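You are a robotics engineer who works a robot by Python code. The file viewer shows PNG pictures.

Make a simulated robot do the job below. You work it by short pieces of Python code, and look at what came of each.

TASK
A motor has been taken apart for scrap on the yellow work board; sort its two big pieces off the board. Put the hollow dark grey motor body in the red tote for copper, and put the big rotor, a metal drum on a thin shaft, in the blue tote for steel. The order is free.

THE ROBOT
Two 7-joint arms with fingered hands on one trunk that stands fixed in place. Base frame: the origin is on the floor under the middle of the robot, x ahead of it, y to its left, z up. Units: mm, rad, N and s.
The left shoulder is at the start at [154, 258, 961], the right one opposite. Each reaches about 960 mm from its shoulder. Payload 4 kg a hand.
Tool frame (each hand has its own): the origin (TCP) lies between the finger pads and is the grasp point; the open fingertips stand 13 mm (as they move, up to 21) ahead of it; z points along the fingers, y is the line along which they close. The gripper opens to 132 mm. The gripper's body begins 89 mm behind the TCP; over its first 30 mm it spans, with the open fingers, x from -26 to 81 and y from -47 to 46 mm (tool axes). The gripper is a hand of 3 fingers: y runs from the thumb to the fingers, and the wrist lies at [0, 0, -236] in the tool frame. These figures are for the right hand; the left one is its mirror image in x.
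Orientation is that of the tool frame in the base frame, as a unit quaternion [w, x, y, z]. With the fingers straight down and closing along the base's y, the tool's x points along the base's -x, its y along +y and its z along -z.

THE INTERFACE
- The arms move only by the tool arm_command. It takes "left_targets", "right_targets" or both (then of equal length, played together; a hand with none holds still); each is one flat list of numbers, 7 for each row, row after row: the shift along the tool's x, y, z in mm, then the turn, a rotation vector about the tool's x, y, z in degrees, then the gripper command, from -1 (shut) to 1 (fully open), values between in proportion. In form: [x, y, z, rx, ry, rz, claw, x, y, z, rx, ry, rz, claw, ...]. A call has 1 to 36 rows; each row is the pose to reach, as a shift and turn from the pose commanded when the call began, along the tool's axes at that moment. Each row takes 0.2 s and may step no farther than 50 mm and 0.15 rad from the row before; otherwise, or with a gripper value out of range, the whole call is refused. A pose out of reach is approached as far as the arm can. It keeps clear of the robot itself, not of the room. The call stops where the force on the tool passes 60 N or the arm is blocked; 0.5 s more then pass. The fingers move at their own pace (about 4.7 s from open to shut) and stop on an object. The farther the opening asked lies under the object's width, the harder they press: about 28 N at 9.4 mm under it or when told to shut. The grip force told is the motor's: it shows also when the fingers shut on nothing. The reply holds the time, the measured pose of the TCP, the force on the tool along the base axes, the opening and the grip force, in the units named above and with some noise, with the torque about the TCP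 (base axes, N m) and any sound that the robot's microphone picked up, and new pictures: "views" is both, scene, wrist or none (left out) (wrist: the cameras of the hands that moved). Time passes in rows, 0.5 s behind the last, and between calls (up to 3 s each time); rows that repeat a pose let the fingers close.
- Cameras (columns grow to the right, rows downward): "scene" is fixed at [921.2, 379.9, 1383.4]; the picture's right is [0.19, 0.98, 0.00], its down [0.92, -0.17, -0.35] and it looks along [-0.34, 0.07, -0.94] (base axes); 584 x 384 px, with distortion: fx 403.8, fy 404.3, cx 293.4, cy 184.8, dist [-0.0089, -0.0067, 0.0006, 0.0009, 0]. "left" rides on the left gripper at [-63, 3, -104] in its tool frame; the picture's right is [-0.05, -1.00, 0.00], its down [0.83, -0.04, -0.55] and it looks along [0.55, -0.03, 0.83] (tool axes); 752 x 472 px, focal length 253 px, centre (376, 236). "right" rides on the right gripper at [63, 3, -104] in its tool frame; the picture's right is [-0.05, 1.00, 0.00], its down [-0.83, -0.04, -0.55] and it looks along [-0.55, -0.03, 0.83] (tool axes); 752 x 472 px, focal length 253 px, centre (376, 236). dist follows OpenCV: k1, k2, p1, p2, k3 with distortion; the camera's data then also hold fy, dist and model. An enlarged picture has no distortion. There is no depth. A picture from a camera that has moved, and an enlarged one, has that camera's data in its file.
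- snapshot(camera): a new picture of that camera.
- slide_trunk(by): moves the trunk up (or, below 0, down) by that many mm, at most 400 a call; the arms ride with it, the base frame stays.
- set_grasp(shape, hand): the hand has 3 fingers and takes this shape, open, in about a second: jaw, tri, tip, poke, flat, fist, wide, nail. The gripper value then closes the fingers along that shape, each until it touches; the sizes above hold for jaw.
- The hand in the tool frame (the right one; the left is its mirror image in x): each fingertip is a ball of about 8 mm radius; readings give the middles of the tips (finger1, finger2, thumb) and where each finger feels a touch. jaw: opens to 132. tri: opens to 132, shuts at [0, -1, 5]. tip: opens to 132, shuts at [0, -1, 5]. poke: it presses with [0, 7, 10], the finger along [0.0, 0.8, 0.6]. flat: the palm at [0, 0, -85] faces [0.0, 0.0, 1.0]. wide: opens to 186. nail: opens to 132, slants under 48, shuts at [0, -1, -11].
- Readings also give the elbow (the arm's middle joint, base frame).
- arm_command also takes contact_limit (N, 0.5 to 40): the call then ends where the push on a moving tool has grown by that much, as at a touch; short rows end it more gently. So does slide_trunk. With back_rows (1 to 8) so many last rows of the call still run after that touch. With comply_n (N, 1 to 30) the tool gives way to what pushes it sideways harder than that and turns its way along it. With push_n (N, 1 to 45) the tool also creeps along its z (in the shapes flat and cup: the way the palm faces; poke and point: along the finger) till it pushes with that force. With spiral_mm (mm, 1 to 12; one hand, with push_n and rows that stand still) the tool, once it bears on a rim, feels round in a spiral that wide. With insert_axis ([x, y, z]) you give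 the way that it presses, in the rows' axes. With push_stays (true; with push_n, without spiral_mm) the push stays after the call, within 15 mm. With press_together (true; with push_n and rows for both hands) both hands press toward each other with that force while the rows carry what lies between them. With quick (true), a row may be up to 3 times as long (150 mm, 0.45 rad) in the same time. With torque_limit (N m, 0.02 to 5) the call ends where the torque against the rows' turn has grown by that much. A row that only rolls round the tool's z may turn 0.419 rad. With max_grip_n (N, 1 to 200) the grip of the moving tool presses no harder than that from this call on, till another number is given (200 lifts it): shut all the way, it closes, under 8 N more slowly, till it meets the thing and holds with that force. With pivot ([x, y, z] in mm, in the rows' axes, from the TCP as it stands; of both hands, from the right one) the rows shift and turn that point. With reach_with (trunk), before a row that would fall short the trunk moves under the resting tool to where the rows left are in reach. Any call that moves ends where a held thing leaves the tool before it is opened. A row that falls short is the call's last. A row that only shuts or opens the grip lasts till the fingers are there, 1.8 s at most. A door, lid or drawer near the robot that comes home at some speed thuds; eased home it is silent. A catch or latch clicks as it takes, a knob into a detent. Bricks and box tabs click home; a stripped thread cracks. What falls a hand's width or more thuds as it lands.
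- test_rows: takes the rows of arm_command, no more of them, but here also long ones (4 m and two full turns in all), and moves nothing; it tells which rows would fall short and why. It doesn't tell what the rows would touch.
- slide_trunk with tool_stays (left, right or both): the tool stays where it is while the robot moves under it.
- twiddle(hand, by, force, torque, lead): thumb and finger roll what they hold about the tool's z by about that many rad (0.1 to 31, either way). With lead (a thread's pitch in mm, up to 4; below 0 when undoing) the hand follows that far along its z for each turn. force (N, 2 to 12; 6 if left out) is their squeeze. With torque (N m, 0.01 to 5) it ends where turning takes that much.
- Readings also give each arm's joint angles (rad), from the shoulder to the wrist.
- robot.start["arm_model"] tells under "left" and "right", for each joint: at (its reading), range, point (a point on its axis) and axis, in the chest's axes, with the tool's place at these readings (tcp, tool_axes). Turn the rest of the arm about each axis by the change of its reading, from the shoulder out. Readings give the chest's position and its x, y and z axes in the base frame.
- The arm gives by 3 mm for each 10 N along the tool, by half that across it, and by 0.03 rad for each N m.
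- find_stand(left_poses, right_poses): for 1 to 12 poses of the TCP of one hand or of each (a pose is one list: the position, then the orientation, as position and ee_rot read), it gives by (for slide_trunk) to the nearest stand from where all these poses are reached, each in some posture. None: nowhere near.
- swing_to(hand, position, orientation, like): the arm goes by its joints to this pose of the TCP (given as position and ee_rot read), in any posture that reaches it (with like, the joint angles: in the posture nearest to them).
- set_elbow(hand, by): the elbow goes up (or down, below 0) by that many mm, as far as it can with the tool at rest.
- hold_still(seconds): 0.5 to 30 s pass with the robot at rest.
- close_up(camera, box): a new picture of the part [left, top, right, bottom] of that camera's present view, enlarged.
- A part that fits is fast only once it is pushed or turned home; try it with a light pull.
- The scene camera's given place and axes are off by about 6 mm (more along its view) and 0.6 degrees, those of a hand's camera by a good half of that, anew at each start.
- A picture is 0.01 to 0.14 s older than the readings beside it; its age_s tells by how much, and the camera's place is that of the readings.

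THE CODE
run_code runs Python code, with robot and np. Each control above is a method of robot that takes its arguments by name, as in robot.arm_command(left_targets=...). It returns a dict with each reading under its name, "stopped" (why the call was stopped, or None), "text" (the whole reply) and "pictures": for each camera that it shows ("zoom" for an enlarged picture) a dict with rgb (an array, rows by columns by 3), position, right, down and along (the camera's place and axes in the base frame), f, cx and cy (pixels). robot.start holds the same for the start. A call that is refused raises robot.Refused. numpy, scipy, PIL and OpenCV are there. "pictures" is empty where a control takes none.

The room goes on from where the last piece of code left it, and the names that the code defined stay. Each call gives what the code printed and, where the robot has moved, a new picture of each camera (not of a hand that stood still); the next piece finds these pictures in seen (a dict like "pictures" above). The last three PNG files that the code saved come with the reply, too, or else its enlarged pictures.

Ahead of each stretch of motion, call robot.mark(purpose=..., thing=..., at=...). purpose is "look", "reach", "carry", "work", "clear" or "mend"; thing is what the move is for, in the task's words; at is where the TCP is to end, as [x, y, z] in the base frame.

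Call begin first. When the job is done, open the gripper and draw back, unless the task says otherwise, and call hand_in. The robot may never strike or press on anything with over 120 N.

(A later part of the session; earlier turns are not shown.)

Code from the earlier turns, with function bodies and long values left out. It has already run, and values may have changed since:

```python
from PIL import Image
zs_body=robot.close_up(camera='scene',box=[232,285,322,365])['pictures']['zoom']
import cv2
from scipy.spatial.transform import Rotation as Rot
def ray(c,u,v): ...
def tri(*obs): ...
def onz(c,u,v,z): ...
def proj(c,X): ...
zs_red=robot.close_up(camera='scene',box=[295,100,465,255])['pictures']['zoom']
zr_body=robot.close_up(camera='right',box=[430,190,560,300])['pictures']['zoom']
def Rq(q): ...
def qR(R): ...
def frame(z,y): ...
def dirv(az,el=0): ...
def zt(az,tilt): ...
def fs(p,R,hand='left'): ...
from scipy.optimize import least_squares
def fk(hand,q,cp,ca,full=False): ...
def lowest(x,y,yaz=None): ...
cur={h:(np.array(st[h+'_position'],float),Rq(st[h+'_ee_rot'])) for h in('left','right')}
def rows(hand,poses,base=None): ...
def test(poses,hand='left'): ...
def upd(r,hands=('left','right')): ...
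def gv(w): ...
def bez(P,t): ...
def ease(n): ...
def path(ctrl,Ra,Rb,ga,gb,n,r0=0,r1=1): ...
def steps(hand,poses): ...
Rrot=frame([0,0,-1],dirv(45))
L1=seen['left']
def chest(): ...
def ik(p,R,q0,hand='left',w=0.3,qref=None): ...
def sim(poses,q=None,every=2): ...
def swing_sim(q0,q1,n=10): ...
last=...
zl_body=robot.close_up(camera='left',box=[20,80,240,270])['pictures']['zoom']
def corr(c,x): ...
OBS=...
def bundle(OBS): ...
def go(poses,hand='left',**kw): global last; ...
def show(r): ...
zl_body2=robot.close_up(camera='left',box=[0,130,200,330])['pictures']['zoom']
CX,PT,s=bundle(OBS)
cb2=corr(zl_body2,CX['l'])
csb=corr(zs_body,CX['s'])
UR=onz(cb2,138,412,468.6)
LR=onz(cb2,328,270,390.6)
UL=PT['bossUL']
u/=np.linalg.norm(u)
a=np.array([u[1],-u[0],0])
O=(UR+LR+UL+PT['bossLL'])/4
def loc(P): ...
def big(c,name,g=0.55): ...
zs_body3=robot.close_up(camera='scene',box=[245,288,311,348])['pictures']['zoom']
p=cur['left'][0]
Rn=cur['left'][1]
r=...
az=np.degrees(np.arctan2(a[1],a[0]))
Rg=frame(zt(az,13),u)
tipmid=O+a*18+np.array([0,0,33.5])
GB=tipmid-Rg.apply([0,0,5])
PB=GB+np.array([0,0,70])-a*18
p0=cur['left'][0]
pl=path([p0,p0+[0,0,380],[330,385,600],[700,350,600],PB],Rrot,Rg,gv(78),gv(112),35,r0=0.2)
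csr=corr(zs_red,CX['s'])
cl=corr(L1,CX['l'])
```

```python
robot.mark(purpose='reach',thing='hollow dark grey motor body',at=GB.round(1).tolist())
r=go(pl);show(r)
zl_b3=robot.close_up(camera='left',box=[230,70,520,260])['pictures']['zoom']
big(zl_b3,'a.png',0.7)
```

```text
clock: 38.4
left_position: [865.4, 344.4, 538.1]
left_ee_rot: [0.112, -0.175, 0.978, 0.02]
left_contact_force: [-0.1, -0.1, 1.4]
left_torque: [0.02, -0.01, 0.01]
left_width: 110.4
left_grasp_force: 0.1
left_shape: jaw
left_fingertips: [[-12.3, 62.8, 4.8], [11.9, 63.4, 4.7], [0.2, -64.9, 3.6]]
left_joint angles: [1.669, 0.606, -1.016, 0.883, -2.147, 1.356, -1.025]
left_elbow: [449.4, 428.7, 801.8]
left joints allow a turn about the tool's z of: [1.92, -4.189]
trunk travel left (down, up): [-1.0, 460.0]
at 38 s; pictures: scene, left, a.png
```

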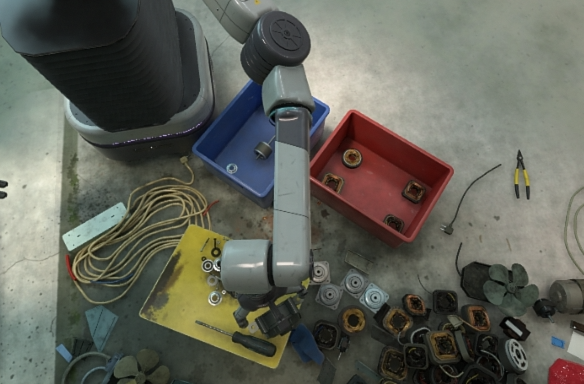

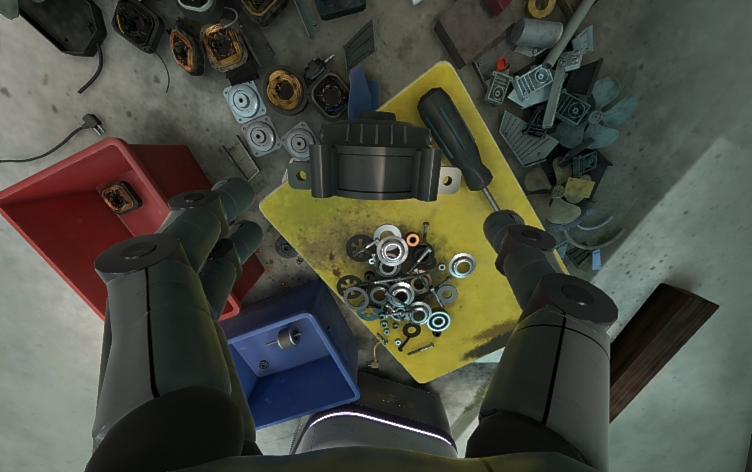

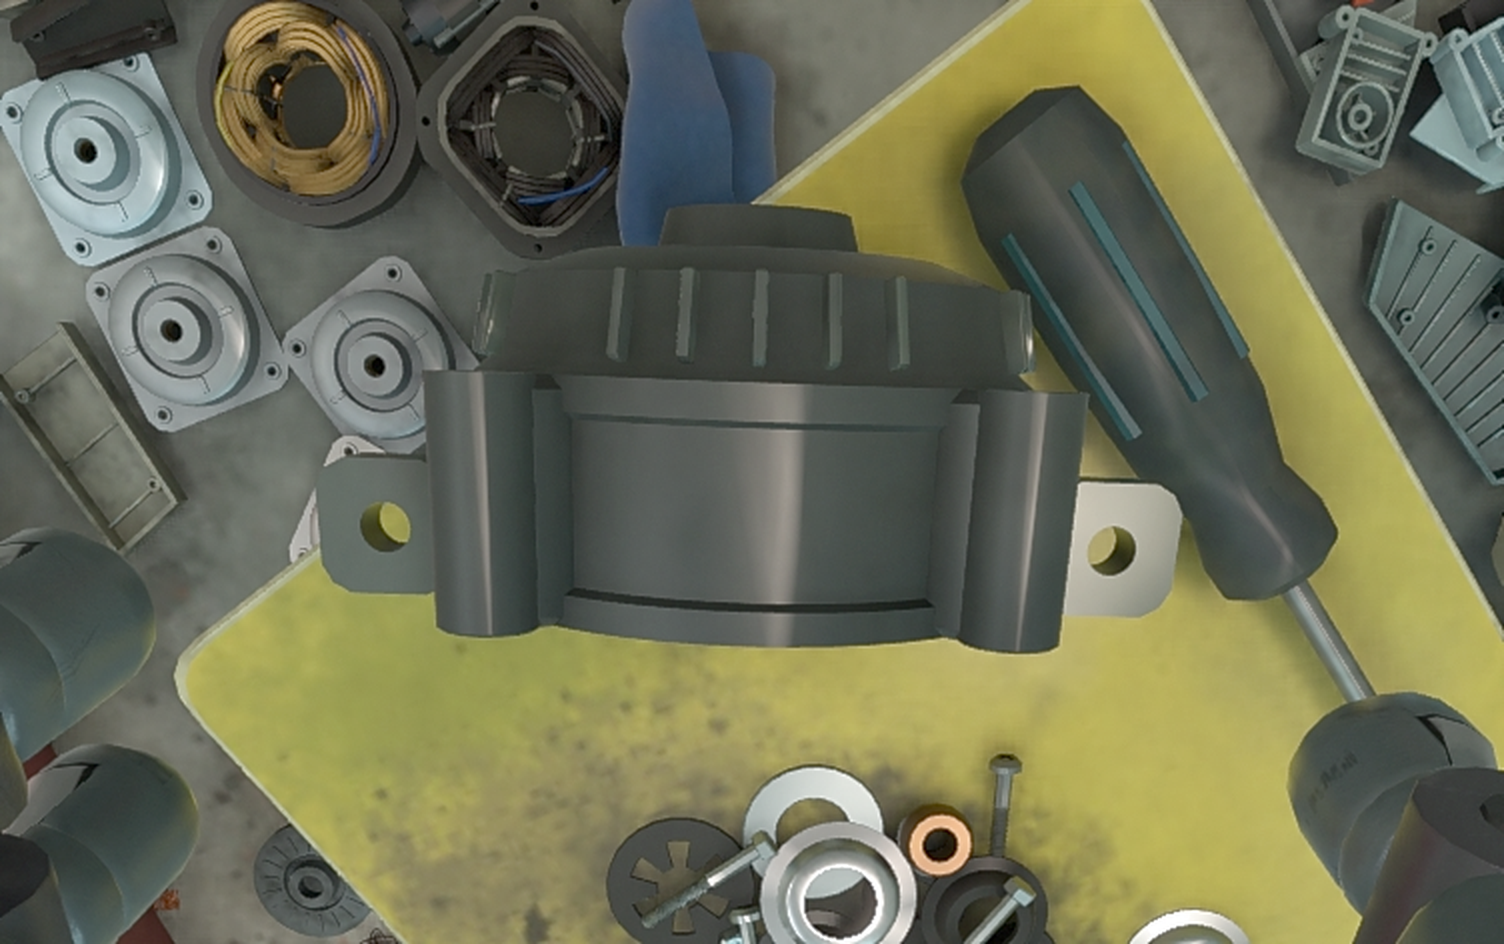

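```python
L7=seen['left']
OBS['earL'].append(('l',zl_b3,1111/2,550/2))
OBS['earR']=[('l',zl_b3,385/2,526/2),('s',zs_body,395,67),('l',zl_body2,163,402)]
OBS['cap'].append(('l',L7,462,265));OBS['washer'].append(('l',L7,446.5,295))
CX,PT,s=bundle(OBS)
for k,v in CX.items(): print(k,v[:3].round(1),np.degrees(v[3:]).round(2))
for k in ('washer','earL','earR','bossUL','bossLL'): print(k,PT[k].round(1),loc(PT[k]))
print(np.sqrt(np.mean(s.fun[18:]**2)),np.abs(s.fun[18:]).max())
c=corr(zl_b3,CX['l'])
for n,(x,y),z in [('earL',(1111,550),452),('earR',(385,526),452),('R back',(425,371),468.6),('R front',(437,628),468.6),('L back',(1089,394),468.6),('L front',(1059,647),468.6)]:
    print(n,loc(onz(c,x/2,y/2,z)))
print(cur['left'][0],last['left_position'],loc(cur['left'][0]),loc(last['left_position']))
```

```text
s [-0.8 -1.3 -0.4] [-0.61 -0.12 -0.44]
r [3.5 0.3 5.6] [-0.14 -0.04  0.25]
l [2.5 1.5 0.1] [ 0.39 -0.28  0.37]
washer [771.  206.4 382.2] [-138.6  -98.6  -47.5]
earL [896.7 294.5 451.6] [ 10.  -59.9  22. ]
earR [855.3 402.7 451.2] [ 9.1 56.  21.6]
bossUL [879.4 308.7 467.9] [ -1.2 -40.6  38.3]
bossLL [879.5 308.5 389.9] [ -1.2 -40.8 -39.7]
0.5265333467733951 2.4746610691732585
earL [  9.9 -59.6  22.4]
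earR [ 9.3 55.6 22.4]
R back [32.9 44.2 39. ]
R front [-3.1 44.3 39. ]
L back [ 33.5 -48.7  39. ]
L front [ -2.6 -48.9  39. ]
[865.3276744  346.72762562 537.98726742] [865.4, 344.4, 538.1] [ -1.1  -0.  108.4] [ -1.9  -2.2 108.5]
at 38 s; pictures: none, as the robot has not moved
```

```python
GB=O+a*17.3+np.array([0,0,33.2])-Rg.apply([0,0,4.7])
robot.mark(purpose='reach',thing='hollow dark grey motor body',at=GB.round(1).tolist())
r=go(path([cur['left'][0],GB+[0,0,35]-a*3,GB],Rg,Rg,gv(112),gv(112),7));show(r);print(loc(r['left_position']))
zl_b4=robot.close_up(camera='left',box=[190,90,560,320])['pictures']['zoom']
big(zl_b4,'a.png',0.7)
```

```text
clock: 40.3
left_position: [881.3, 350.7, 465.5]
left_ee_rot: [0.112, -0.174, 0.978, 0.019]
left_contact_force: [0.2, -0.5, 0.3]
left_torque: [0.0, -0.02, -0.01]
left_width: 110.4
left_grasp_force: 0.2
left_shape: jaw
left_fingertips: [[-12.3, 62.8, 4.8], [11.9, 63.4, 4.7], [0.2, -64.9, 3.6]]
left_joint angles: [1.641, 0.478, -1.019, 0.609, -2.161, 1.194, -1.136]
left_elbow: [465.7, 390.6, 786.6]
left joints allow a turn about the tool's z of: [1.745, -4.189]
trunk travel left (down, up): [-1.0, 460.0]
[15.2 -1.9 35.9]
at 40 s; pictures: scene, left, a.png
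```

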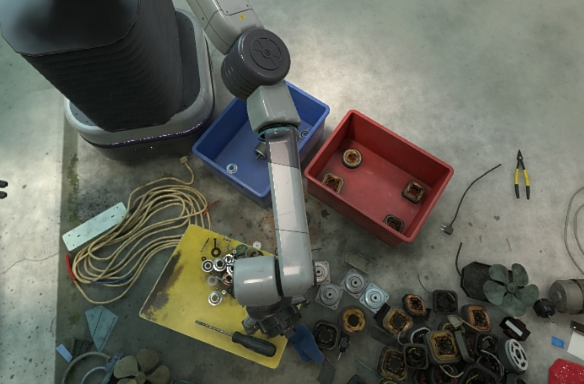

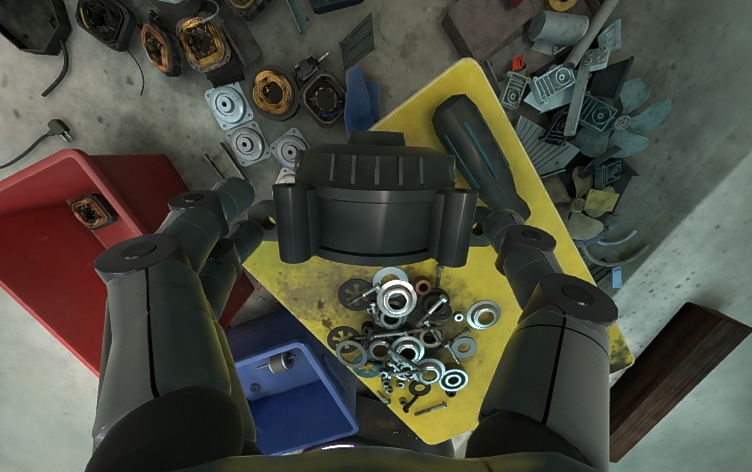

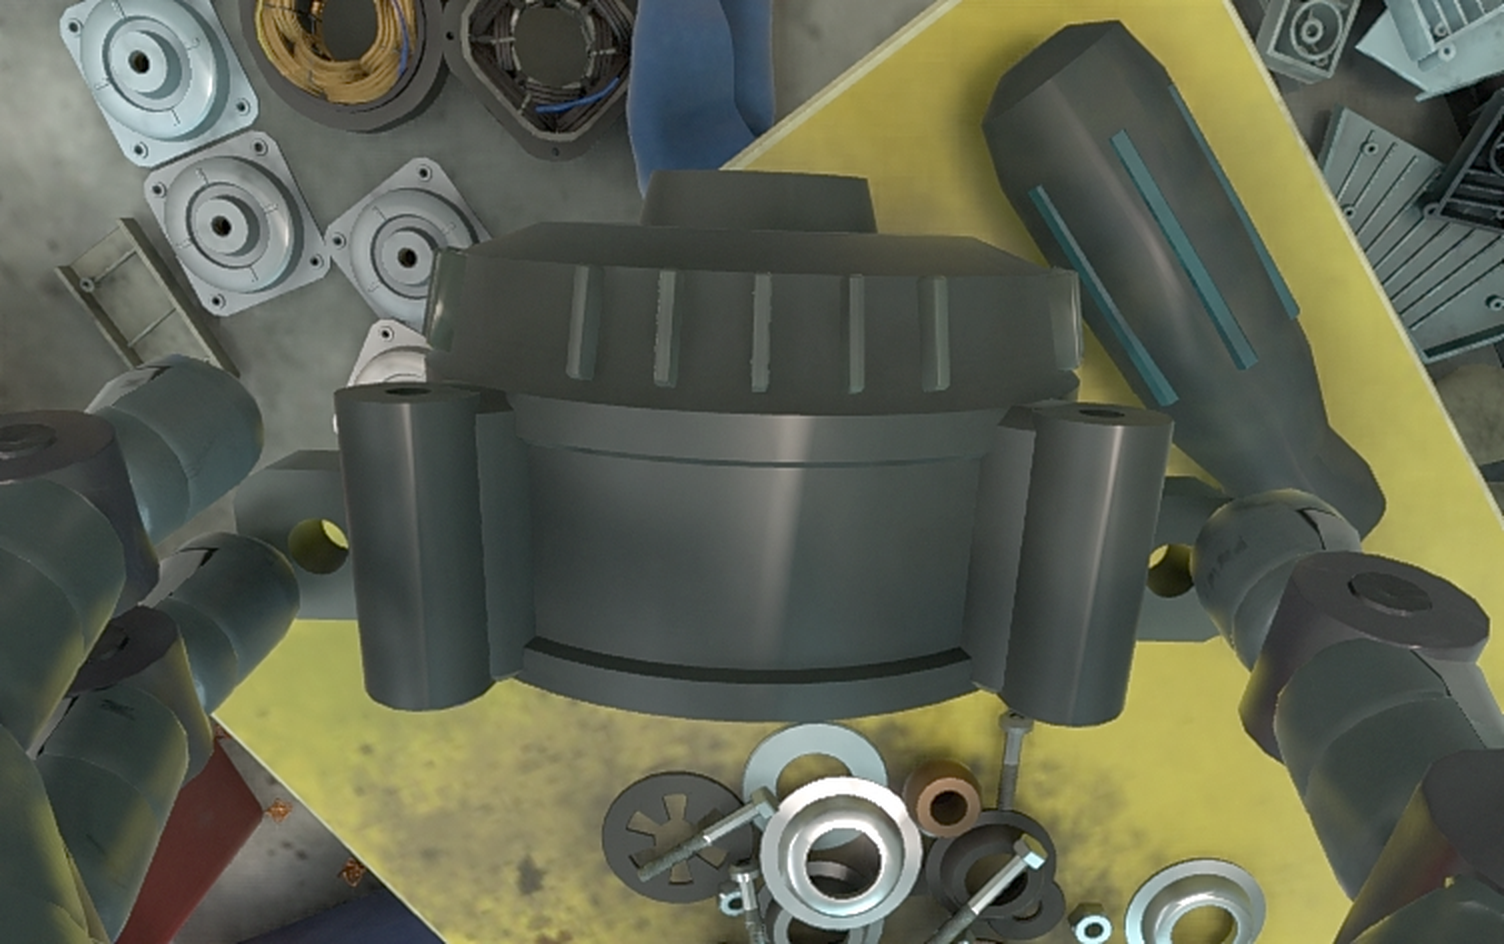

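```python
OBS['earL'].append(('l',zl_b4,1166/2,570/2));OBS['earR'].append(('l',zl_b4,318/2,546/2))
CX,PT,s=bundle(OBS)
for k,v in CX.items(): print(k,v[:3].round(1),np.degrees(v[3:]).round(2))
for k in ('washer','earL','earR','bossUL','bossLL'): print(k,PT[k].round(1),loc(PT[k]))
c=corr(zl_b4,CX['l']);zb=PT['bossUL'][2]
for n,(x,y) in [('R back',(335,393)),('R front',(366,692)),('L back',(1173,418)),('L front',(1127,707))]:
    print(n,loc(onz(c,x/2,y/2,zb)))
Rm=Rq(last['left_ee_rot'])
for t in last['left_fingertips']:
    P=np.array(last['left_position'])+Rm.apply(t);print('tip',loc(P),(2*proj(c,P)).round())
```

```text
s [ 0.1 -1.6 -1. ] [-0.63 -0.17 -0.43]
r [3.3 0.1 5.5] [-0.14 -0.06  0.22]
l [2.8 1.  0.1] [ 0.38 -0.3   0.38]
washer [771.  206.1 381.4] [-138.6  -98.9  -48.2]
earL [897.1 294.7 450.5] [ 10.5 -59.8  20.9]
earR [855.9 402.8 450.2] [ 9.7 55.9 20.6]
bossUL [879.8 308.7 467.1] [ -0.8 -40.6  37.5]
bossLL [879.7 308.4 389.2] [ -1.  -40.9 -40.5]
R back [33.4 44.8 37.5]
R front [-3.4 44.8 37.5]
L back [ 34.1 -49.2  37.5]
L front [ -2.1 -49.9  37.5]
tip [28.6 60.9 33.9] [211. 425.]
tip [ 5.  61.6 28.5] [252. 599.]
tip [ 15.5 -66.8  32.5] [1270.  564.]
at 40 s; pictures: none, as the robot has not moved
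```

```python
r=go([(GB,Rg,-1)]*2);show(r)
Rm=Rq(last['left_ee_rot'])
for t in last['left_fingertips']: print('tip',loc(np.array(last['left_position'])+Rm.apply(t)))
for t in last.get('left_touch',[]):
    if t is not None and len(t)==3: print('touch',loc(np.array(last['left_position'])+Rm.apply(t)))
```

```text
clock: 42.7
left_position: [880.4, 351.1, 466.2]
left_ee_rot: [0.11, -0.175, 0.978, 0.02]
left_contact_force: [1.1, 1.3, 1.5]
left_mean force: [-0.23, 0.88, 0.02]
left_torque: [0.03, 0.03, 0.03]
left_width: 81.5
left_grasp_force: 28.2
left_shape: jaw
left_fingertips: [[-12.0, 50.2, 5.0], [12.3, 48.0, 4.9], [-0.3, -54.0, 3.5]]
left_touch: [[-12.2, 46.3, 3.5], [11.7, 44.2, 4.8], [0.2, -48.1, 0.6]]
left_joint angles: [1.642, 0.478, -1.019, 0.611, -2.161, 1.197, -1.133]
left_elbow: [465.3, 389.6, 784.5]
left joints allow a turn about the tool's z of: [1.745, -4.189]
trunk travel left (down, up): [-1.0, 460.0]
tip [27.5 49.  34.4]
tip [ 3.7 46.9 29.1]
tip [ 15.5 -55.2  33.2]
touch [27.3 45.1 35.9]
touch [ 4.3 43.1 29.3]
touch [ 14.3 -49.3  35.9]
at 43 s; pictures: scene, left
```

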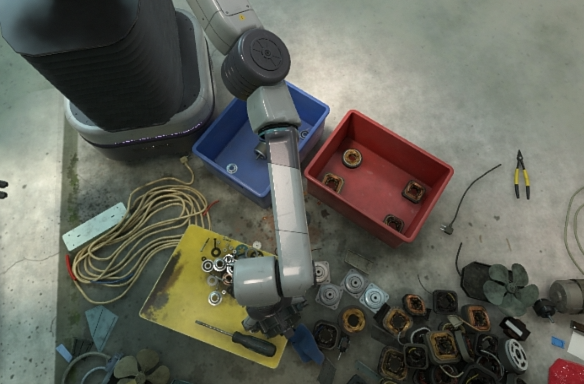

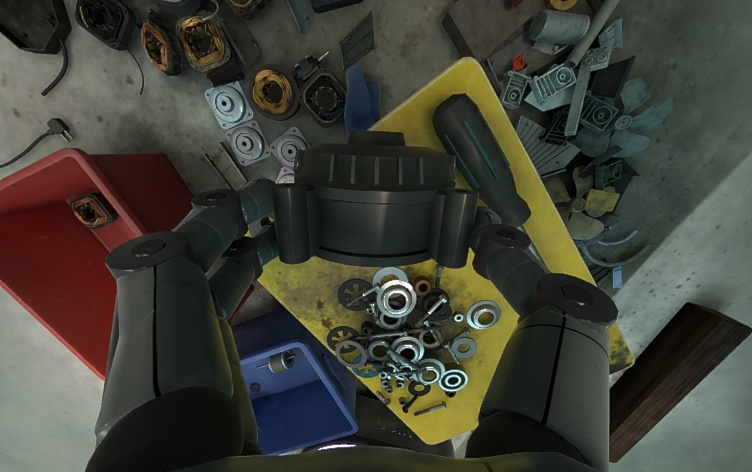

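```python
P_grasp=np.array(last['left_position']);R_grasp=Rq(last['left_ee_rot'])
robot.mark(purpose='carry',thing='hollow dark grey motor body',at=[466,712,130])
r=go(path([GB,GB+[0,0,45],GB+[-14,3,72]],Rg,Rg,-1,-1,7));show(r)
```

```text
clock: 44.4
left_position: [866.8, 354.0, 538.6]
left_ee_rot: [0.111, -0.175, 0.978, 0.02]
left_contact_force: [0.4, 0.9, -12.8]
left_torque: [0.0, 0.1, 0.01]
left_width: 80.8
left_grasp_force: 28.3
left_shape: jaw
left_fingertips: [[-12.0, 50.2, 5.0], [12.3, 48.0, 4.9], [-0.3, -54.0, 3.5]]
left_touch: [[-12.1, 45.4, 3.1], [12.4, 43.9, 5.3], [-0.2, -49.3, 0.8]]
left_joint angles: [1.681, 0.616, -1.028, 0.876, -2.131, 1.354, -1.037]
left_elbow: [448.6, 435.6, 806.2]
left joints allow a turn about the tool's z of: [1.92, -4.189]
trunk travel left (down, up): [-1.0, 460.0]
at 44 s; pictures: scene, left
```

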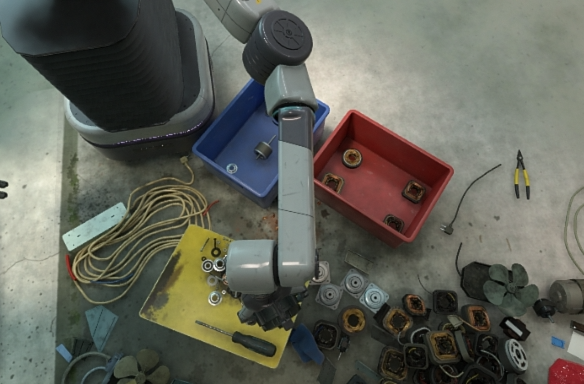

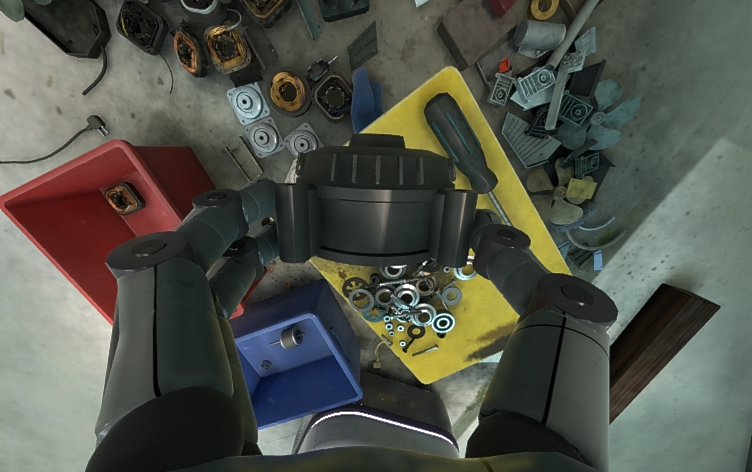

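```python
O2=O-2.1*u-1.5*a+np.array([0,0,-1.4])
bp=[]
for th in np.radians(np.arange(0,360,10)):
    for aa,rr in ((0,47),(17,47),(35,47),(49,42),(53,30),(61,15)): bp.append([aa,rr*np.cos(th),rr*np.sin(th)])
    for aa in (0,17,35):
        for su in(-39,39):
            for sz in(-39,39): bp.append([aa,su+7.5*np.cos(th),sz+7.5*np.sin(th)])
for aa in(0,22):
    for su in(-68,68):
        for sz in(8,22): bp.append([aa,su,sz])
bp=np.array(bp,float)
bw=O2+bp[:,:1]*a+bp[:,1:2]*u+bp[:,2:]*np.array([0,0,1.])
bt=R_grasp.inv().apply(bw-P_grasp)
SH=fk('left',last['left_joint angles'],*chest(),True)[2][1];print(SH)
sq=np.array([(411,597),(453,654),(504,616),(462,555)],np.float32)
low=bp[:,2]<0
def evalp(x,y,azi,tilt,reach=713):
    R=frame(zt(azi,tilt),dirv(azi+90));zv=R.apply([0,0,1])
    w=np.array([x,y])-236*zv[:2];h=np.linalg.norm(w-SH[:2])
    z=SH[2]-np.sqrt(reach**2-h**2)+236*zv[2]
    W=R.apply(bt)+[x,y,z];Lw=W[low][:,:2]
    c1=np.linalg.norm(Lw-[373.5,699],axis=1).min()-37
    hull=cv2.convexHull(Lw.astype(np.float32))
    c2=min(min(-cv2.pointPolygonTest(sq,(float(p[0][0]),float(p[0][1])),True) for p in hull),min(-cv2.pointPolygonTest(hull,(float(p[0]),float(p[1])),True) for p in sq))
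    return z,W[:,2].min(),c1,c2
for tilt in (15,20,24,28):
    best=[]
    for x in range(430,520,5):
        for y in range(650,740,5):
            for azi in (25,35,45,55,65):
                z,lo,c1,c2=evalp(x,y,azi,tilt)
                if min(c1,c2)>6: best.append((round(lo,1),x,y,round(z,1),azi,round(c1),round(c2)))
    print(tilt,[tuple(map(float,b)) for b in sorted(best)[:3]])
```

```text
[179.19296232 257.18603986 909.84510466]
15 [(36.6, 480.0, 660.0, 122.2, 55.0, 29.0, 6.0), (37.5, 475.0, 665.0, 123.0, 55.0, 23.0, 7.0), (37.8, 460.0, 675.0, 123.3, 65.0, 6.0, 8.0)]
20 [(24.2, 480.0, 655.0, 110.5, 55.0, 32.0, 6.0), (24.5, 460.0, 670.0, 110.9, 55.0, 8.0, 7.0), (24.9, 475.0, 660.0, 111.2, 55.0, 25.0, 7.0)]
24 [(17.0, 460.0, 665.0, 103.4, 55.0, 10.0, 6.0), (17.4, 475.0, 655.0, 103.9, 55.0, 28.0, 7.0), (18.1, 460.0, 665.0, 104.6, 65.0, 10.0, 6.0)]
28 [(12.9, 455.0, 665.0, 99.1, 55.0, 7.0, 7.0), (13.2, 470.0, 655.0, 99.4, 55.0, 24.0, 7.0), (13.9, 465.0, 660.0, 100.1, 55.0, 18.0, 8.0)]
at 44 s; pictures: none, as the robot has not moved
```

```python
Rd=frame(zt(52,24),dirv(142))
D1=np.array([467,667,150.])
carry=path([cur['left'][0],[720,480,570],[500,660,520],[468,668,330],D1],Rg,Rd,-1,-1,32,r1=0.9)
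print(steps('left',carry),evalp(467,667,52,24))
ext=[(np.array([467,667,z]),Rd,-1) for z in (135,125,118,114,111,108,105,102,99,96)]
print(test(carry[1::2]+ext))
t=test(carry);print(t)
q=sim(carry,every=4);sim(ext,q,every=1)
```

```text
(np.float64(36.9), 0.032) (np.float64(107.40147336952862), np.float64(20.923214673820553), np.float64(17.41575666377807), 11.027764070024359)
left hand would fall short: row 25, 26 (row 25: joint 4 at its end (1 is at the shoulder); short by 4.0 mm and 0.0 rad; another posture of the arm reaches the last pose; with reach_with the robot looks for a place from which the rows are in reach)
left fingertips at the last pose, as now bent (base frame): [[437.0, 706.0, 95.0], [425.0, 688.0, 85.0], [512.0, 633.0, 91.0]]
every row is in reach
left fingertips at the last pose, as now bent (base frame): [[437.0, 706.0, 149.0], [425.0, 688.0, 139.0], [512.0, 633.0, 145.0]]
[846. 374. 543.] [ 1.65  0.69 -1.02  0.97 -2.12  1.36 -1.  ] 0.0 [435. 454. 800.]
[783. 426. 547.] [ 1.54  0.94 -1.01  1.26 -2.07  1.35 -0.88] 0.0 [375. 516. 804.]
[690. 503. 532.] [ 1.37  1.27 -1.    1.53 -1.99  1.21 -0.76] 0.0 [283. 574. 838.]
[585. 585. 478.] [ 1.18  1.56 -1.12  1.64 -1.93  0.88 -0.64] 0.0 [210. 596. 892.]
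[506. 644. 375.] [ 1.03  1.55 -1.28  1.52 -2.04  0.56 -0.44] 0.0 [205. 596. 881.]
[474. 664. 260.] [ 0.93  1.31 -1.33  1.21 -2.23  0.4  -0.21] 0.0 [231. 577. 803.]
[467. 667. 179.] [ 0.9   1.06 -1.37  0.85 -2.14  0.26 -0.31] 0.0 [254. 538. 732.]
[467. 667. 150.] [ 0.89  0.94 -1.4   0.66 -1.88  0.18 -0.56] 0.0 [261. 514. 701.]
[467 667 135] [ 0.82  0.86 -1.29  0.53 -1.65  0.16 -0.87] 0.0 [255. 496. 679.]
[467 667 125] [ 0.77  0.79 -1.16  0.44 -1.5   0.15 -1.14] 0.0 [251. 479. 661.]
[467 667 118] [ 0.74  0.73 -1.04  0.36 -1.39  0.15 -1.36] 0.0 [250. 464. 648.]
[467 667 114] [ 0.74  0.69 -0.97  0.3  -1.32  0.15 -1.51] 0.0 [251. 453. 640.]
[467 667 111] [ 0.73  0.65 -0.9   0.25 -1.26  0.15 -1.64] 0.0 [254. 444. 634.]
[467 667 108] [ 0.74  0.61 -0.83  0.19 -1.18  0.15 -1.8 ] 0.0 [259. 432. 628.]
[467 667 105] [ 0.77  0.54 -0.75  0.09 -1.01  0.15 -2.06] 0.0 [270. 414. 621.]
[467 667 102] [ 0.8   0.57 -1.49  0.15 -0.12  0.09 -2.24] 0.0 [259. 414. 618.]
[467 667  99] [ 0.82  0.58 -1.65  0.22  0.31  0.03 -2.51] 0.0 [259. 416. 619.]
[467 667  96] [ 0.83  0.55 -1.66  0.23  0.71 -0.01 -2.91] 0.0 [265. 408. 616.]
at 44 s; pictures: scene
```

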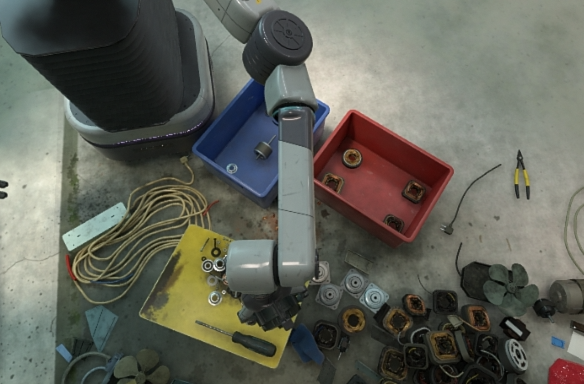

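```python
robot.mark(purpose='carry',thing='hollow dark grey motor body',at=[467,667,103])
r=go(carry);show(r)
zs9=robot.close_up(camera='scene',box=[295,100,465,255])['pictures']['zoom']
zl9=robot.close_up(camera='left',box=[200,150,560,400])['pictures']['zoom']
```

```text
clock: 52.0
left_position: [468.1, 664.4, 148.8]
left_ee_rot: [0.188, -0.426, 0.88, 0.091]
left_contact_force: [-1.1, 0.8, -11.2]
left_torque: [-0.02, 0.03, 0.02]
left_width: 80.4
left_grasp_force: 28.7
left_shape: jaw
left_fingertips: [[-12.2, 48.1, 5.2], [12.3, 48.0, 4.9], [-0.3, -54.0, 3.5]]
left_touch: [[-9.6, 43.4, 7.0], [10.5, 44.1, 4.6], [-0.5, -48.5, 2.6]]
left_joint angles: [0.881, 0.963, -1.363, 0.707, -2.035, 0.208, -0.433]
left_elbow: [258.4, 520.5, 705.5]
left joints allow a turn about the tool's z of: [4.014, -4.712]
trunk travel left (down, up): [-1.0, 460.0]
at 52 s; pictures: scene, left, 117_zoom.png, 118_zoom.png
```

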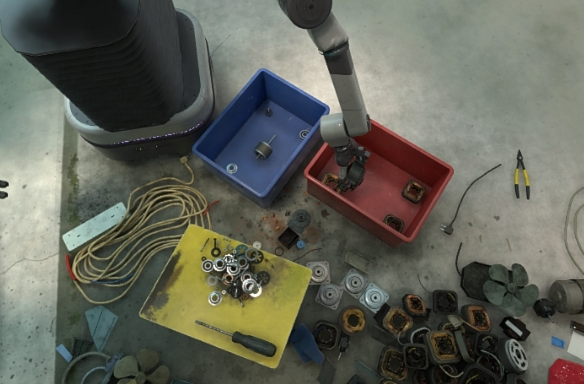

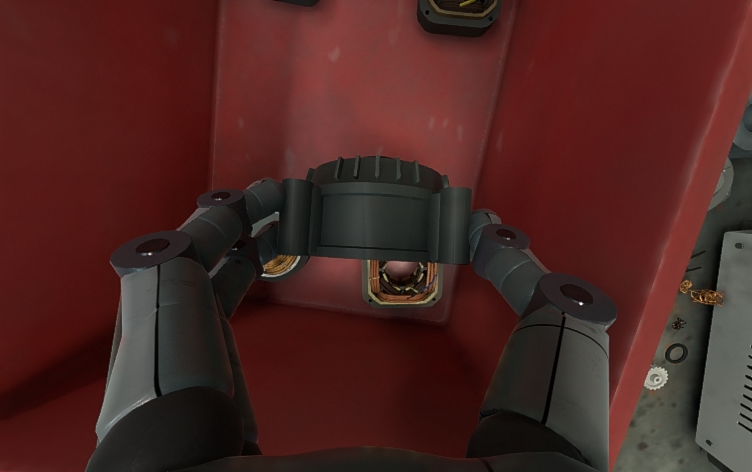

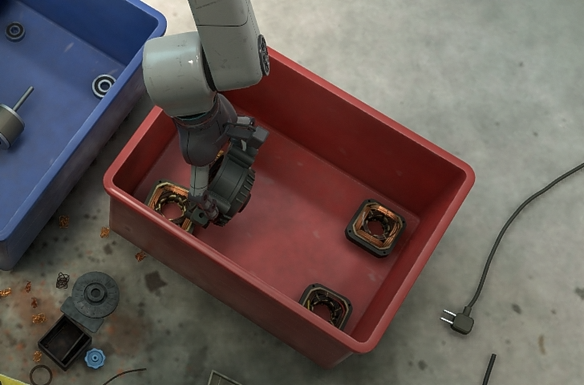

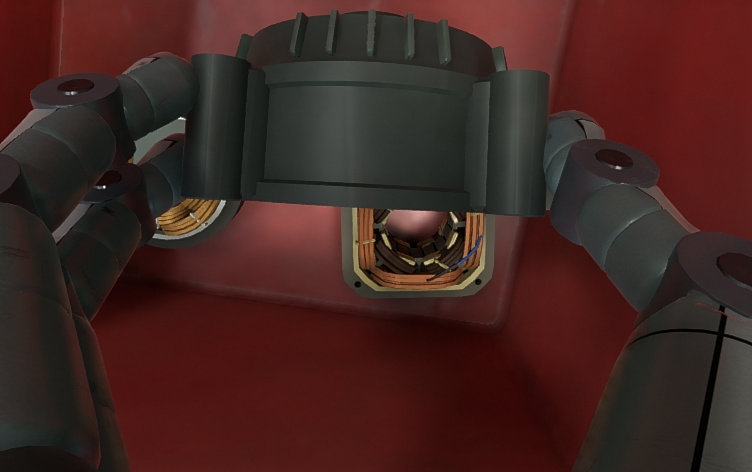

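```python
c4=corr(zl_b4,CX['l']);c9=corr(zl9,CX['l'])
ztop=O2[2]
feat=[((335,393),39,(192,56)),((366,692),39,(182,197)),((1173,418),39,(549,73)),((1127,707),39,(545,215)),((761,390),46,(370,54)),((763,273),43,(372,11)),((760,414),47,(369,61)),((748,721),47,(362,207))]
FW=np.array([onz(c4,p[0]/2,p[1]/2,ztop+h) for p,h,_ in feat]);FT=R_grasp.inv().apply(FW-P_grasp)
Pn=np.array(last['left_position']);Rn=Rq(last['left_ee_rot'])
def f(x):
    W=Rn.apply(Rot.from_rotvec(x[3:]).apply(FT)+x[:3])+Pn
    return np.r_[np.concatenate([proj(c9,w)-q for w,(_,_,q) in zip(W,feat)])/2,x[:3]/3]
sf=least_squares(f,np.zeros(6));print(sf.x[:3].round(1),np.degrees(sf.x[3:]).round(1),sf.fun.round(1))
bt0=bt.copy();bt=Rot.from_rotvec(sf.x[3:]).apply(bt0)+sf.x[:3]
axw=Rn.apply(Rot.from_rotvec(sf.x[3:]).apply(R_grasp.inv().apply(a)));print('axis',axw,np.degrees(np.arcsin(axw[2])))
W=Rn.apply(bt)+Pn;print('lowest',W[W[:,2].argmin()])
print('sq',[onz(c9,x,y,36) for x,y in [(343,295),(492,295),(420,222)]],'round',[onz(c9,x,y,38) for x,y in [(165,248),(228,203),(184,117)]])
cs9=corr(zs9,CX['s']);im=cv2.resize(zs9['rgb'],None,fx=3,fy=3,interpolation=cv2.INTER_CUBIC)
for w in W[::3]: cv2.circle(im,tuple(int(v) for v in proj(cs9,w)*3),1,(0,255,0),-1)
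Image.fromarray(im[250:800,350:1000]).save('a.png')
for tilt in (24,28,31):
    best=[]
    for x in range(450,520,5):
        for y in range(650,740,5):
            z,lo,c1,c2=evalp(x,y,52,tilt,717)
            if min(c1,c2)>5: best.append((round(lo,1),x,y,round(z,1),round(c1),round(c2)))
    print(tilt,[tuple(map(float,b)) for b in sorted(best)[:4]])
```

```text
[-0.3  1.5  4.5] [ 2.4 19.6  0.4] [-0.6  1.7  0.7  0.7  0.3  1.8 -0.6  0.3  0.2 -1.5  0.2 -1.5  0.3 -0.6
 -0.4 -0.6 -0.1  0.5  1.5]
axis [ 0.62996603  0.76299944 -0.14482628] -8.327219340815624
lowest [445.47007461 693.97505006  57.0153609 ]
sq [array([406. , 597.5,  36. ]), array([468.5, 551.3,  36. ]), array([460.8, 605.8,  36. ])] round [array([349.6, 671.5,  38. ]), array([389.5, 671. ,  38. ]), array([399.1, 716.7,  38. ])]
24 [(20.6, 480.0, 675.0, 112.4, 21.0, 5.0), (20.6, 500.0, 660.0, 112.4, 45.0, 6.0), (21.2, 495.0, 665.0, 113.0, 39.0, 6.0), (21.5, 475.0, 680.0, 113.3, 15.0, 6.0)]
28 [(14.1, 490.0, 660.0, 105.1, 37.0, 5.0), (14.4, 470.0, 675.0, 105.4, 14.0, 5.0), (14.8, 485.0, 665.0, 105.7, 31.0, 6.0), (15.2, 505.0, 650.0, 106.2, 55.0, 7.0)]
31 [(11.1, 495.0, 650.0, 101.1, 46.0, 5.0), (11.6, 490.0, 655.0, 101.6, 40.0, 6.0), (11.8, 470.0, 670.0, 101.8, 16.0, 5.0), (12.2, 485.0, 660.0, 102.2, 34.0, 7.0)]
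at 52 s; pictures: a.png
```

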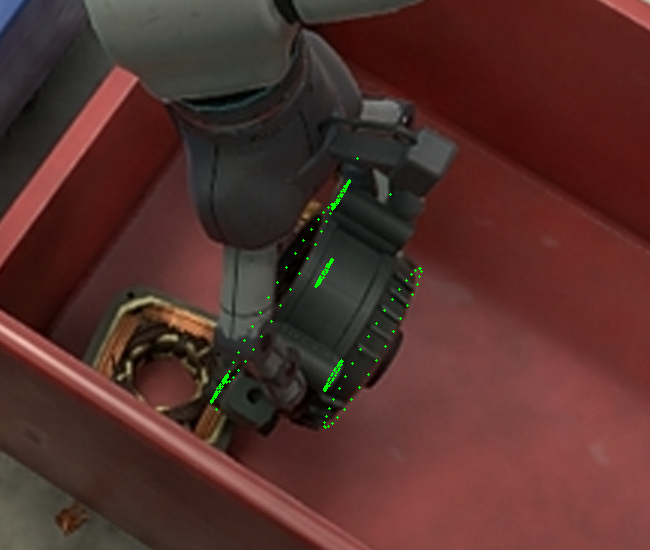

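```python
for tilt in (26,28,30):
    Rd2=frame(zt(53,tilt),dirv(143))
    pl=path([D1,[481,679,145],[481,679,120]],Rd,Rd2,-1,-1,6)
    zs_=(117,114,112,110,108,106,104,102,100)
    print(tilt,evalp(482,676.5,53,tilt,715),test(pl+[(np.array([481,679,z]),Rd2,-1) for z in zs_]).split('\n')[0])
    sim(pl+[(np.array([481,679,z]),Rd2,-1) for z in zs_[:5]],every=1)
```

```text
26 (np.float64(114.6327446436728), np.float64(23.199050626355017), np.float64(24.25117710066445), 11.235784481331855) left hand would fall short: row 15 (row 15: joint 7 at its end (1 is at the shoulder); short by 5.0 mm and 0.0 rad; no clear posture reaches the last pose from here; with reach_with the robot looks for a place from which the rows are in reach)
[469. 669. 149.] [ 0.87  0.94 -1.35  0.64 -1.88  0.19 -0.6 ] 0.0 [258. 513. 698.]
[474. 673. 146.] [ 0.86  0.9  -1.32  0.58 -1.78  0.18 -0.72] 0.0 [259. 506. 689.]
[478. 677. 139.] [ 0.82  0.84 -1.24  0.48 -1.63  0.17 -0.94] 0.0 [257. 492. 674.]
[480. 678. 130.] [ 0.79  0.76 -1.1   0.37 -1.49  0.15 -1.21] 0.0 [257. 472. 656.]
[481. 679. 123.] [ 0.77  0.68 -0.98  0.27 -1.36  0.14 -1.46] 0.0 [259. 453. 641.]
[481. 679. 120.] [ 0.77  0.65 -0.92  0.23 -1.3   0.14 -1.59] 0.0 [262. 444. 636.]
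[481 679 117] [ 0.77  0.6  -0.83  0.16 -1.19  0.14 -1.79] 0.0 [267. 431. 629.]
[481 679 114] [ 0.81  0.55 -1.17  0.09 -0.56  0.12 -2.1 ] 0.0 [271. 411. 619.]
[481 679 112] [ 0.82  0.58 -1.54  0.15 -0.09  0.07 -2.2 ] 0.0 [263. 418. 620.]
[481 679 110] [ 0.83  0.58 -1.64  0.2   0.19  0.03 -2.4 ] 0.0 [263. 419. 621.]
[481 679 108] [ 0.84  0.57 -1.64  0.21  0.46 -0.   -2.66] 0.0 [266. 414. 619.]
28 (np.float64(113.2344531438585), np.float64(22.281182470625964), np.float64(25.485516204208757), 14.190511535845452) left hand would fall short: row 13, 14, 15 (row 13: joint 7 at its end (1 is at the shoulder); short by 4.0 mm and 0.0 rad; no clear posture reaches the last pose from here; with reach_with the robot looks for a place from which the rows are in reach)
[469. 669. 149.] [ 0.87  0.94 -1.36  0.65 -1.89  0.19 -0.58] 0.0 [258. 514. 698.]
[474. 673. 146.] [ 0.87  0.91 -1.35  0.59 -1.84  0.18 -0.65] 0.0 [261. 507. 691.]
[478. 677. 139.] [ 0.85  0.85 -1.3   0.5  -1.72  0.15 -0.81] 0.0 [261. 493. 676.]
[480. 678. 130.] [ 0.81  0.77 -1.18  0.39 -1.58  0.13 -1.05] 0.0 [260. 474. 659.]
[481. 679. 123.] [ 0.77  0.7  -1.03  0.29 -1.43  0.1  -1.33] 0.0 [258. 456. 643.]
[481. 679. 120.] [ 0.76  0.66 -0.96  0.25 -1.36  0.1  -1.48] 0.0 [259. 447. 637.]
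[481 679 117] [ 0.75  0.61 -0.84  0.2  -1.23  0.09 -1.72] 0.0 [261. 434. 629.]
[481 679 114] [ 0.77  0.54 -0.72  0.11 -0.99  0.08 -2.1 ] 0.0 [270. 415. 621.]
[481 679 112] [ 0.79  0.53 -1.09  0.11 -0.38  0.05 -2.35] 0.0 [268. 405. 615.]
[481 679 110] [ 0.79  0.54 -1.22  0.17 -0.   -0.01 -2.6 ] 0.0 [264. 407. 615.]
[481 679 108] [ 0.79  0.5  -1.06  0.18  0.24 -0.05 -3.  ] 0.3 [271. 398. 612.]
30 (np.float64(112.31613628834484), np.float64(21.954101509235514), np.float64(26.71417923843994), 17.155078061473287) left hand would fall short: row 12, 13, 14, 15 (row 12: joint 7 at its end (1 is at the shoulder); short by 4.0 mm and 0.0 rad; no clear posture reaches the last pose from here; with reach_with the robot looks for a place from which the rows are in reach)
[469. 669. 149.] [ 0.88  0.94 -1.36  0.65 -1.91  0.19 -0.56] 0.0 [259. 514. 698.]
[474. 673. 146.] [ 0.88  0.91 -1.36  0.6  -1.91  0.18 -0.57] 0.0 [262. 507. 692.]
[478. 677. 139.] [ 0.88  0.85 -1.35  0.51 -1.86  0.15 -0.63] 0.0 [266. 494. 679.]
[480. 678. 130.] [ 0.85  0.78 -1.3   0.4  -1.74  0.1  -0.79] 0.0 [267. 477. 663.]
[481. 679. 123.] [ 0.8   0.72 -1.15  0.31 -1.57  0.07 -1.09] 0.0 [262. 459. 647.]
[481. 679. 120.] [ 0.78  0.68 -1.04  0.27 -1.47  0.06 -1.29] 0.0 [259. 450. 639.]
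[481 679 117] [ 0.74  0.61 -0.83  0.22 -1.28  0.05 -1.67] 0.0 [257. 435. 629.]
[481 679 114] [ 0.74  0.53 -0.63  0.16 -0.99  0.03 -2.18] 0.0 [262. 415. 618.]
[481 679 112] [ 0.75  0.48 -0.6   0.14 -0.56 -0.01 -2.65] 0.0 [268. 401. 613.]
[481 679 110] [ 0.75  0.46 -0.52  0.18 -0.28 -0.06 -3.  ] 0.8 [269. 395. 610.]
[481 679 108] [ 0.75  0.46 -0.52  0.18 -0.28 -0.06 -3.  ] 2.5 [269. 395. 610.]
at 52 s; pictures: scene
```

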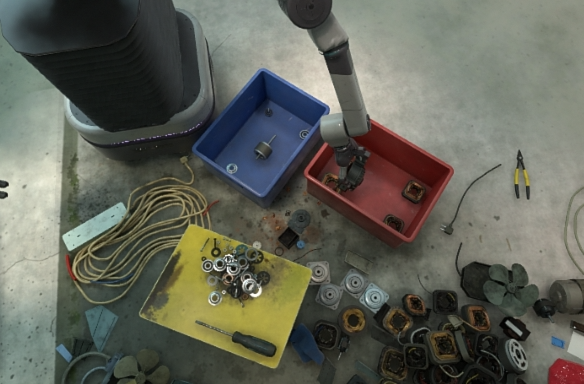

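```python
Rd2=frame(zt(53,26),dirv(143))
D2=np.array([479,677,110.])
pl=path([D1,[479,677,145],[479,677,128],D2],Rd,Rd2,-1,-1,11,r1=0.7)
t=test(pl);print(t.split('\n')[0])
robot.mark(purpose='carry',thing='hollow dark grey motor body',at=D2.tolist())
r=go(pl,contact_limit=7);show(r)
W=Rq(r['left_ee_rot']).apply(bt)+r['left_position'];print('lowest',W[W[:,2].argmin()])
zs10=robot.close_up(camera='scene',box=[305,130,405,215])['pictures']['zoom']
```

```text
every row is in reach
clock: 55.4
left_position: [483.7, 674.4, 118.9]
left_ee_rot: [0.204, -0.434, 0.872, 0.097]
left_contact_force: [0.3, 0.1, -13.3]
left_torque: [0.06, -0.01, 0.03]
left_width: 79.5
left_grasp_force: 28.2
left_shape: jaw
left_fingertips: [[-12.0, 43.8, 5.6], [12.0, 50.1, 5.8], [-0.6, -51.2, 3.7]]
left_touch: [[-6.6, 43.8, 12.3], [10.3, 46.2, 4.1], [-1.2, -46.4, 2.9]]
left_joint angles: [0.759, 0.606, -0.787, 0.185, -1.29, 0.134, -1.723]
left_elbow: [262.0, 433.4, 642.0]
left joints allow a turn about the tool's z of: [1.396, -4.887]
trunk travel left (down, up): [-3.0, 458.0]
stopped in row 10 (left hand): the force on the tool changed by as much as was asked; the commanded pose now lies on the row's line, as far along as the tool got
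lowest [462.97990408 705.61425798  27.20722598]
at 55 s; pictures: scene, left, 126_zoom.png
```

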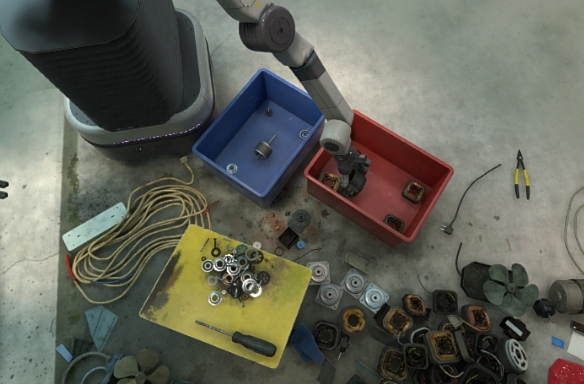

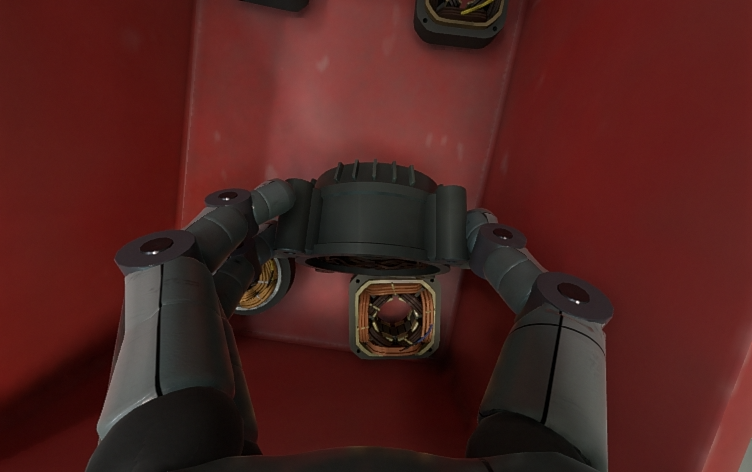

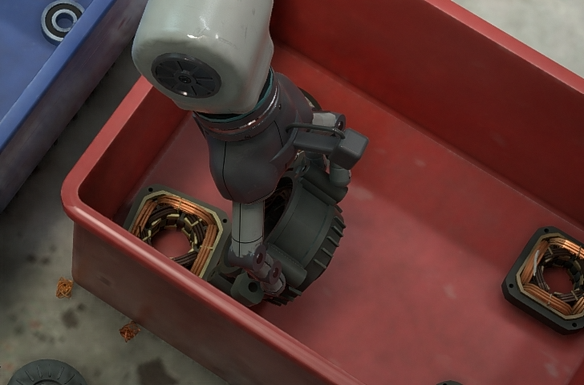

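```python
zl10=robot.close_up(camera='left',box=[230,140,520,370])['pictures']['zoom']
big(zl10,'a.png',0.65)
```

```text
at 55 s; pictures: a.png
```

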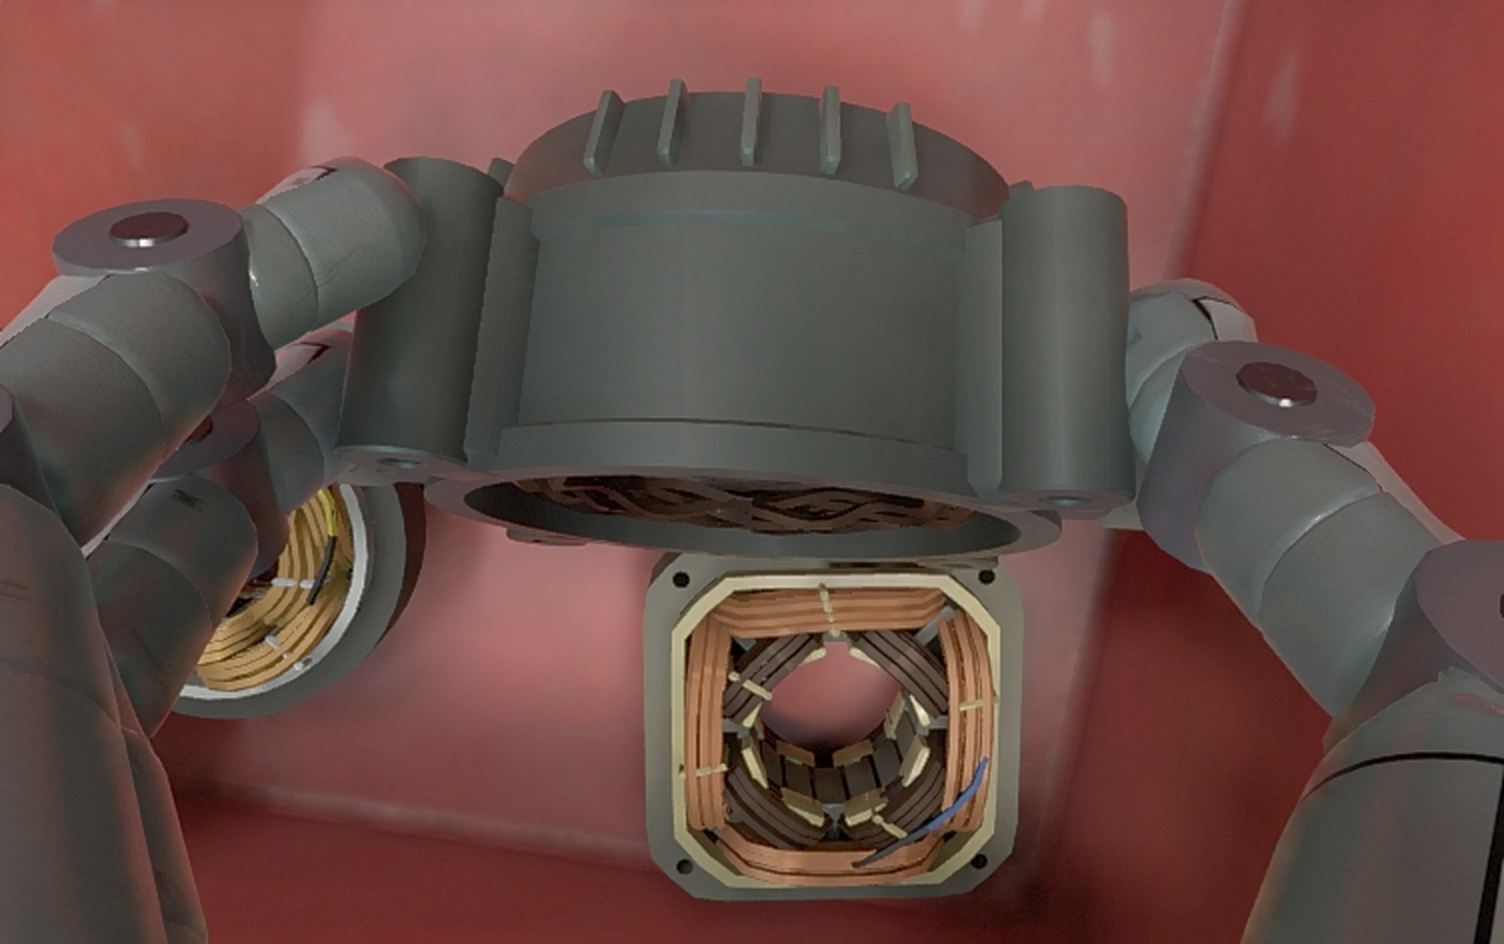

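```python
c10=corr(zl10,CX['l'])
Pn=np.array(last['left_position']);Rn=Rq(last['left_ee_rot'])
def bl(v): return R_grasp.inv().apply(O2+v[0]*a+v[1]*u+np.array([0,0,v[2]])-P_grasp)
F2=np.vstack([FT,[bl([0.5,38.7,39]),bl([0.5,-38.7,39]),bl([0.5,38.7,-39]),bl([0.5,-38.7,-39])]])
px=np.array([(384,168),(336,452),(1126,205),(1134,497),(748,160),(755,80),(748,171),(718,467),(400,463),(1066,500),(546,537),(955,565)])/2
def f(x):
    W=Rn.apply(Rot.from_rotvec(x[3:]).apply(F2)+x[:3])+Pn
    return np.r_[np.concatenate([proj(c10,w)-q for w,q in zip(W,px)])/2,x[:3]/10]
sf=least_squares(f,sf.x);print(sf.x[:3].round(1),np.degrees(sf.x[3:]).round(1),sf.fun.round(1))
bt=Rot.from_rotvec(sf.x[3:]).apply(bt0)+sf.x[:3]
axw=Rn.apply(Rot.from_rotvec(sf.x[3:]).apply(R_grasp.inv().apply(a)));print('axis',axw,np.degrees(np.arcsin(axw[2])))
W=Rn.apply(bt)+Pn;print('lowest',W[W[:,2].argmin()])
print('lower boss fronts',(Rn.apply(Rot.from_rotvec(sf.x[3:]).apply(F2[-2:])+sf.x[:3])+Pn).round(1))
cs10=corr(zs10,CX['s'])
print('holes',tri((c10,681/2,580/2),(cs10,225,220)),tri((c10,685/2,866/2),(cs10,151,188)))
print('sq',[onz(c10,x/2,y/2,32) for x,y in [(645,560),(1022,560),(1018,895),(648,900)]])
```

```text
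[-1.1 -0.6  4.5] [ 4.4 35.5  0.6] [-0.5  3.6 -1.2  2.8  0.1  2.8  1.4  2.5  0.2 -2.2 -0.   0.1 -0.2 -1.5
  1.2 -1.4  0.4 -3.5 -1.7 -2.   0.5 -0.6 -0.1 -0.6 -0.1 -0.1  0.4]
axis [ 0.59680814  0.70874456 -0.37616644] -22.09642423939787
lowest [451.78719604 685.19728479  27.18029028]
lower boss fronts [[433.7 662.3  47.1]
 [494.4 614.6  53.4]]
holes (array([445.5, 636.7,  32.4]), [0.5, 0.5]) (array([408.8, 584.5,  32.4]), [0.8, 0.8])
sq [array([442.3, 644.6,  32. ]), array([506.5, 598.9,  32. ]), array([464.5, 536.3,  32. ]), array([398.5, 582.8,  32. ])]
at 55 s; pictures: none, as the robot has not moved
```

```python
p,Rn=cur['left']
print(test([(p+[-1,1,-dz],Rn,-1) for dz in (2,4,6,8,10,12,14,16,18,20)]).split('\n')[0])
pl=[(p+np.array([-1,1,-12])*k,Rn,-1) for k in (0.2,0.4,0.6,0.78,0.92,1.0)]
t=test(pl);print(t.split('\n')[0])
if t.startswith('every'):
    r=go(pl);show(r)
    W=Rq(r['left_ee_rot']).apply(bt)+r['left_position'];print('lowest',W[W[:,2].argmin()])
```

```text
left hand would fall short: row 7, 8, 9, 10 (row 7: joint 7 at its end (1 is at the shoulder); short by 3.0 mm and 0.0 rad; no clear posture reaches the last pose from here; with reach_with the robot looks for a place from which the rows are in reach)
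every row is in reach
clock: 59.6
left_position: [484.9, 673.6, 108.6]
left_ee_rot: [0.206, -0.433, 0.872, 0.098]
left_contact_force: [1.4, -0.4, -12.1]
left_torque: [-0.02, 0.01, 0.04]
left_width: 79.6
left_grasp_force: 28.7
left_shape: jaw
left_fingertips: [[-12.0, 43.8, 5.6], [12.0, 50.1, 5.8], [-0.6, -51.2, 3.7]]
left_touch: [[-7.3, 43.8, 11.3], [10.0, 46.5, 3.0], [-0.6, -46.9, 1.3]]
left_joint angles: [0.805, 0.545, -1.299, 0.113, -0.279, 0.08, -2.251]
left_elbow: [265.7, 407.5, 616.7]
left joints allow a turn about the tool's z of: [0.524, -6.283]
trunk travel left (down, up): [-2.0, 460.0]
lowest [454.22734041 683.96505659  16.84515235]
at 60 s; pictures: scene, left
```

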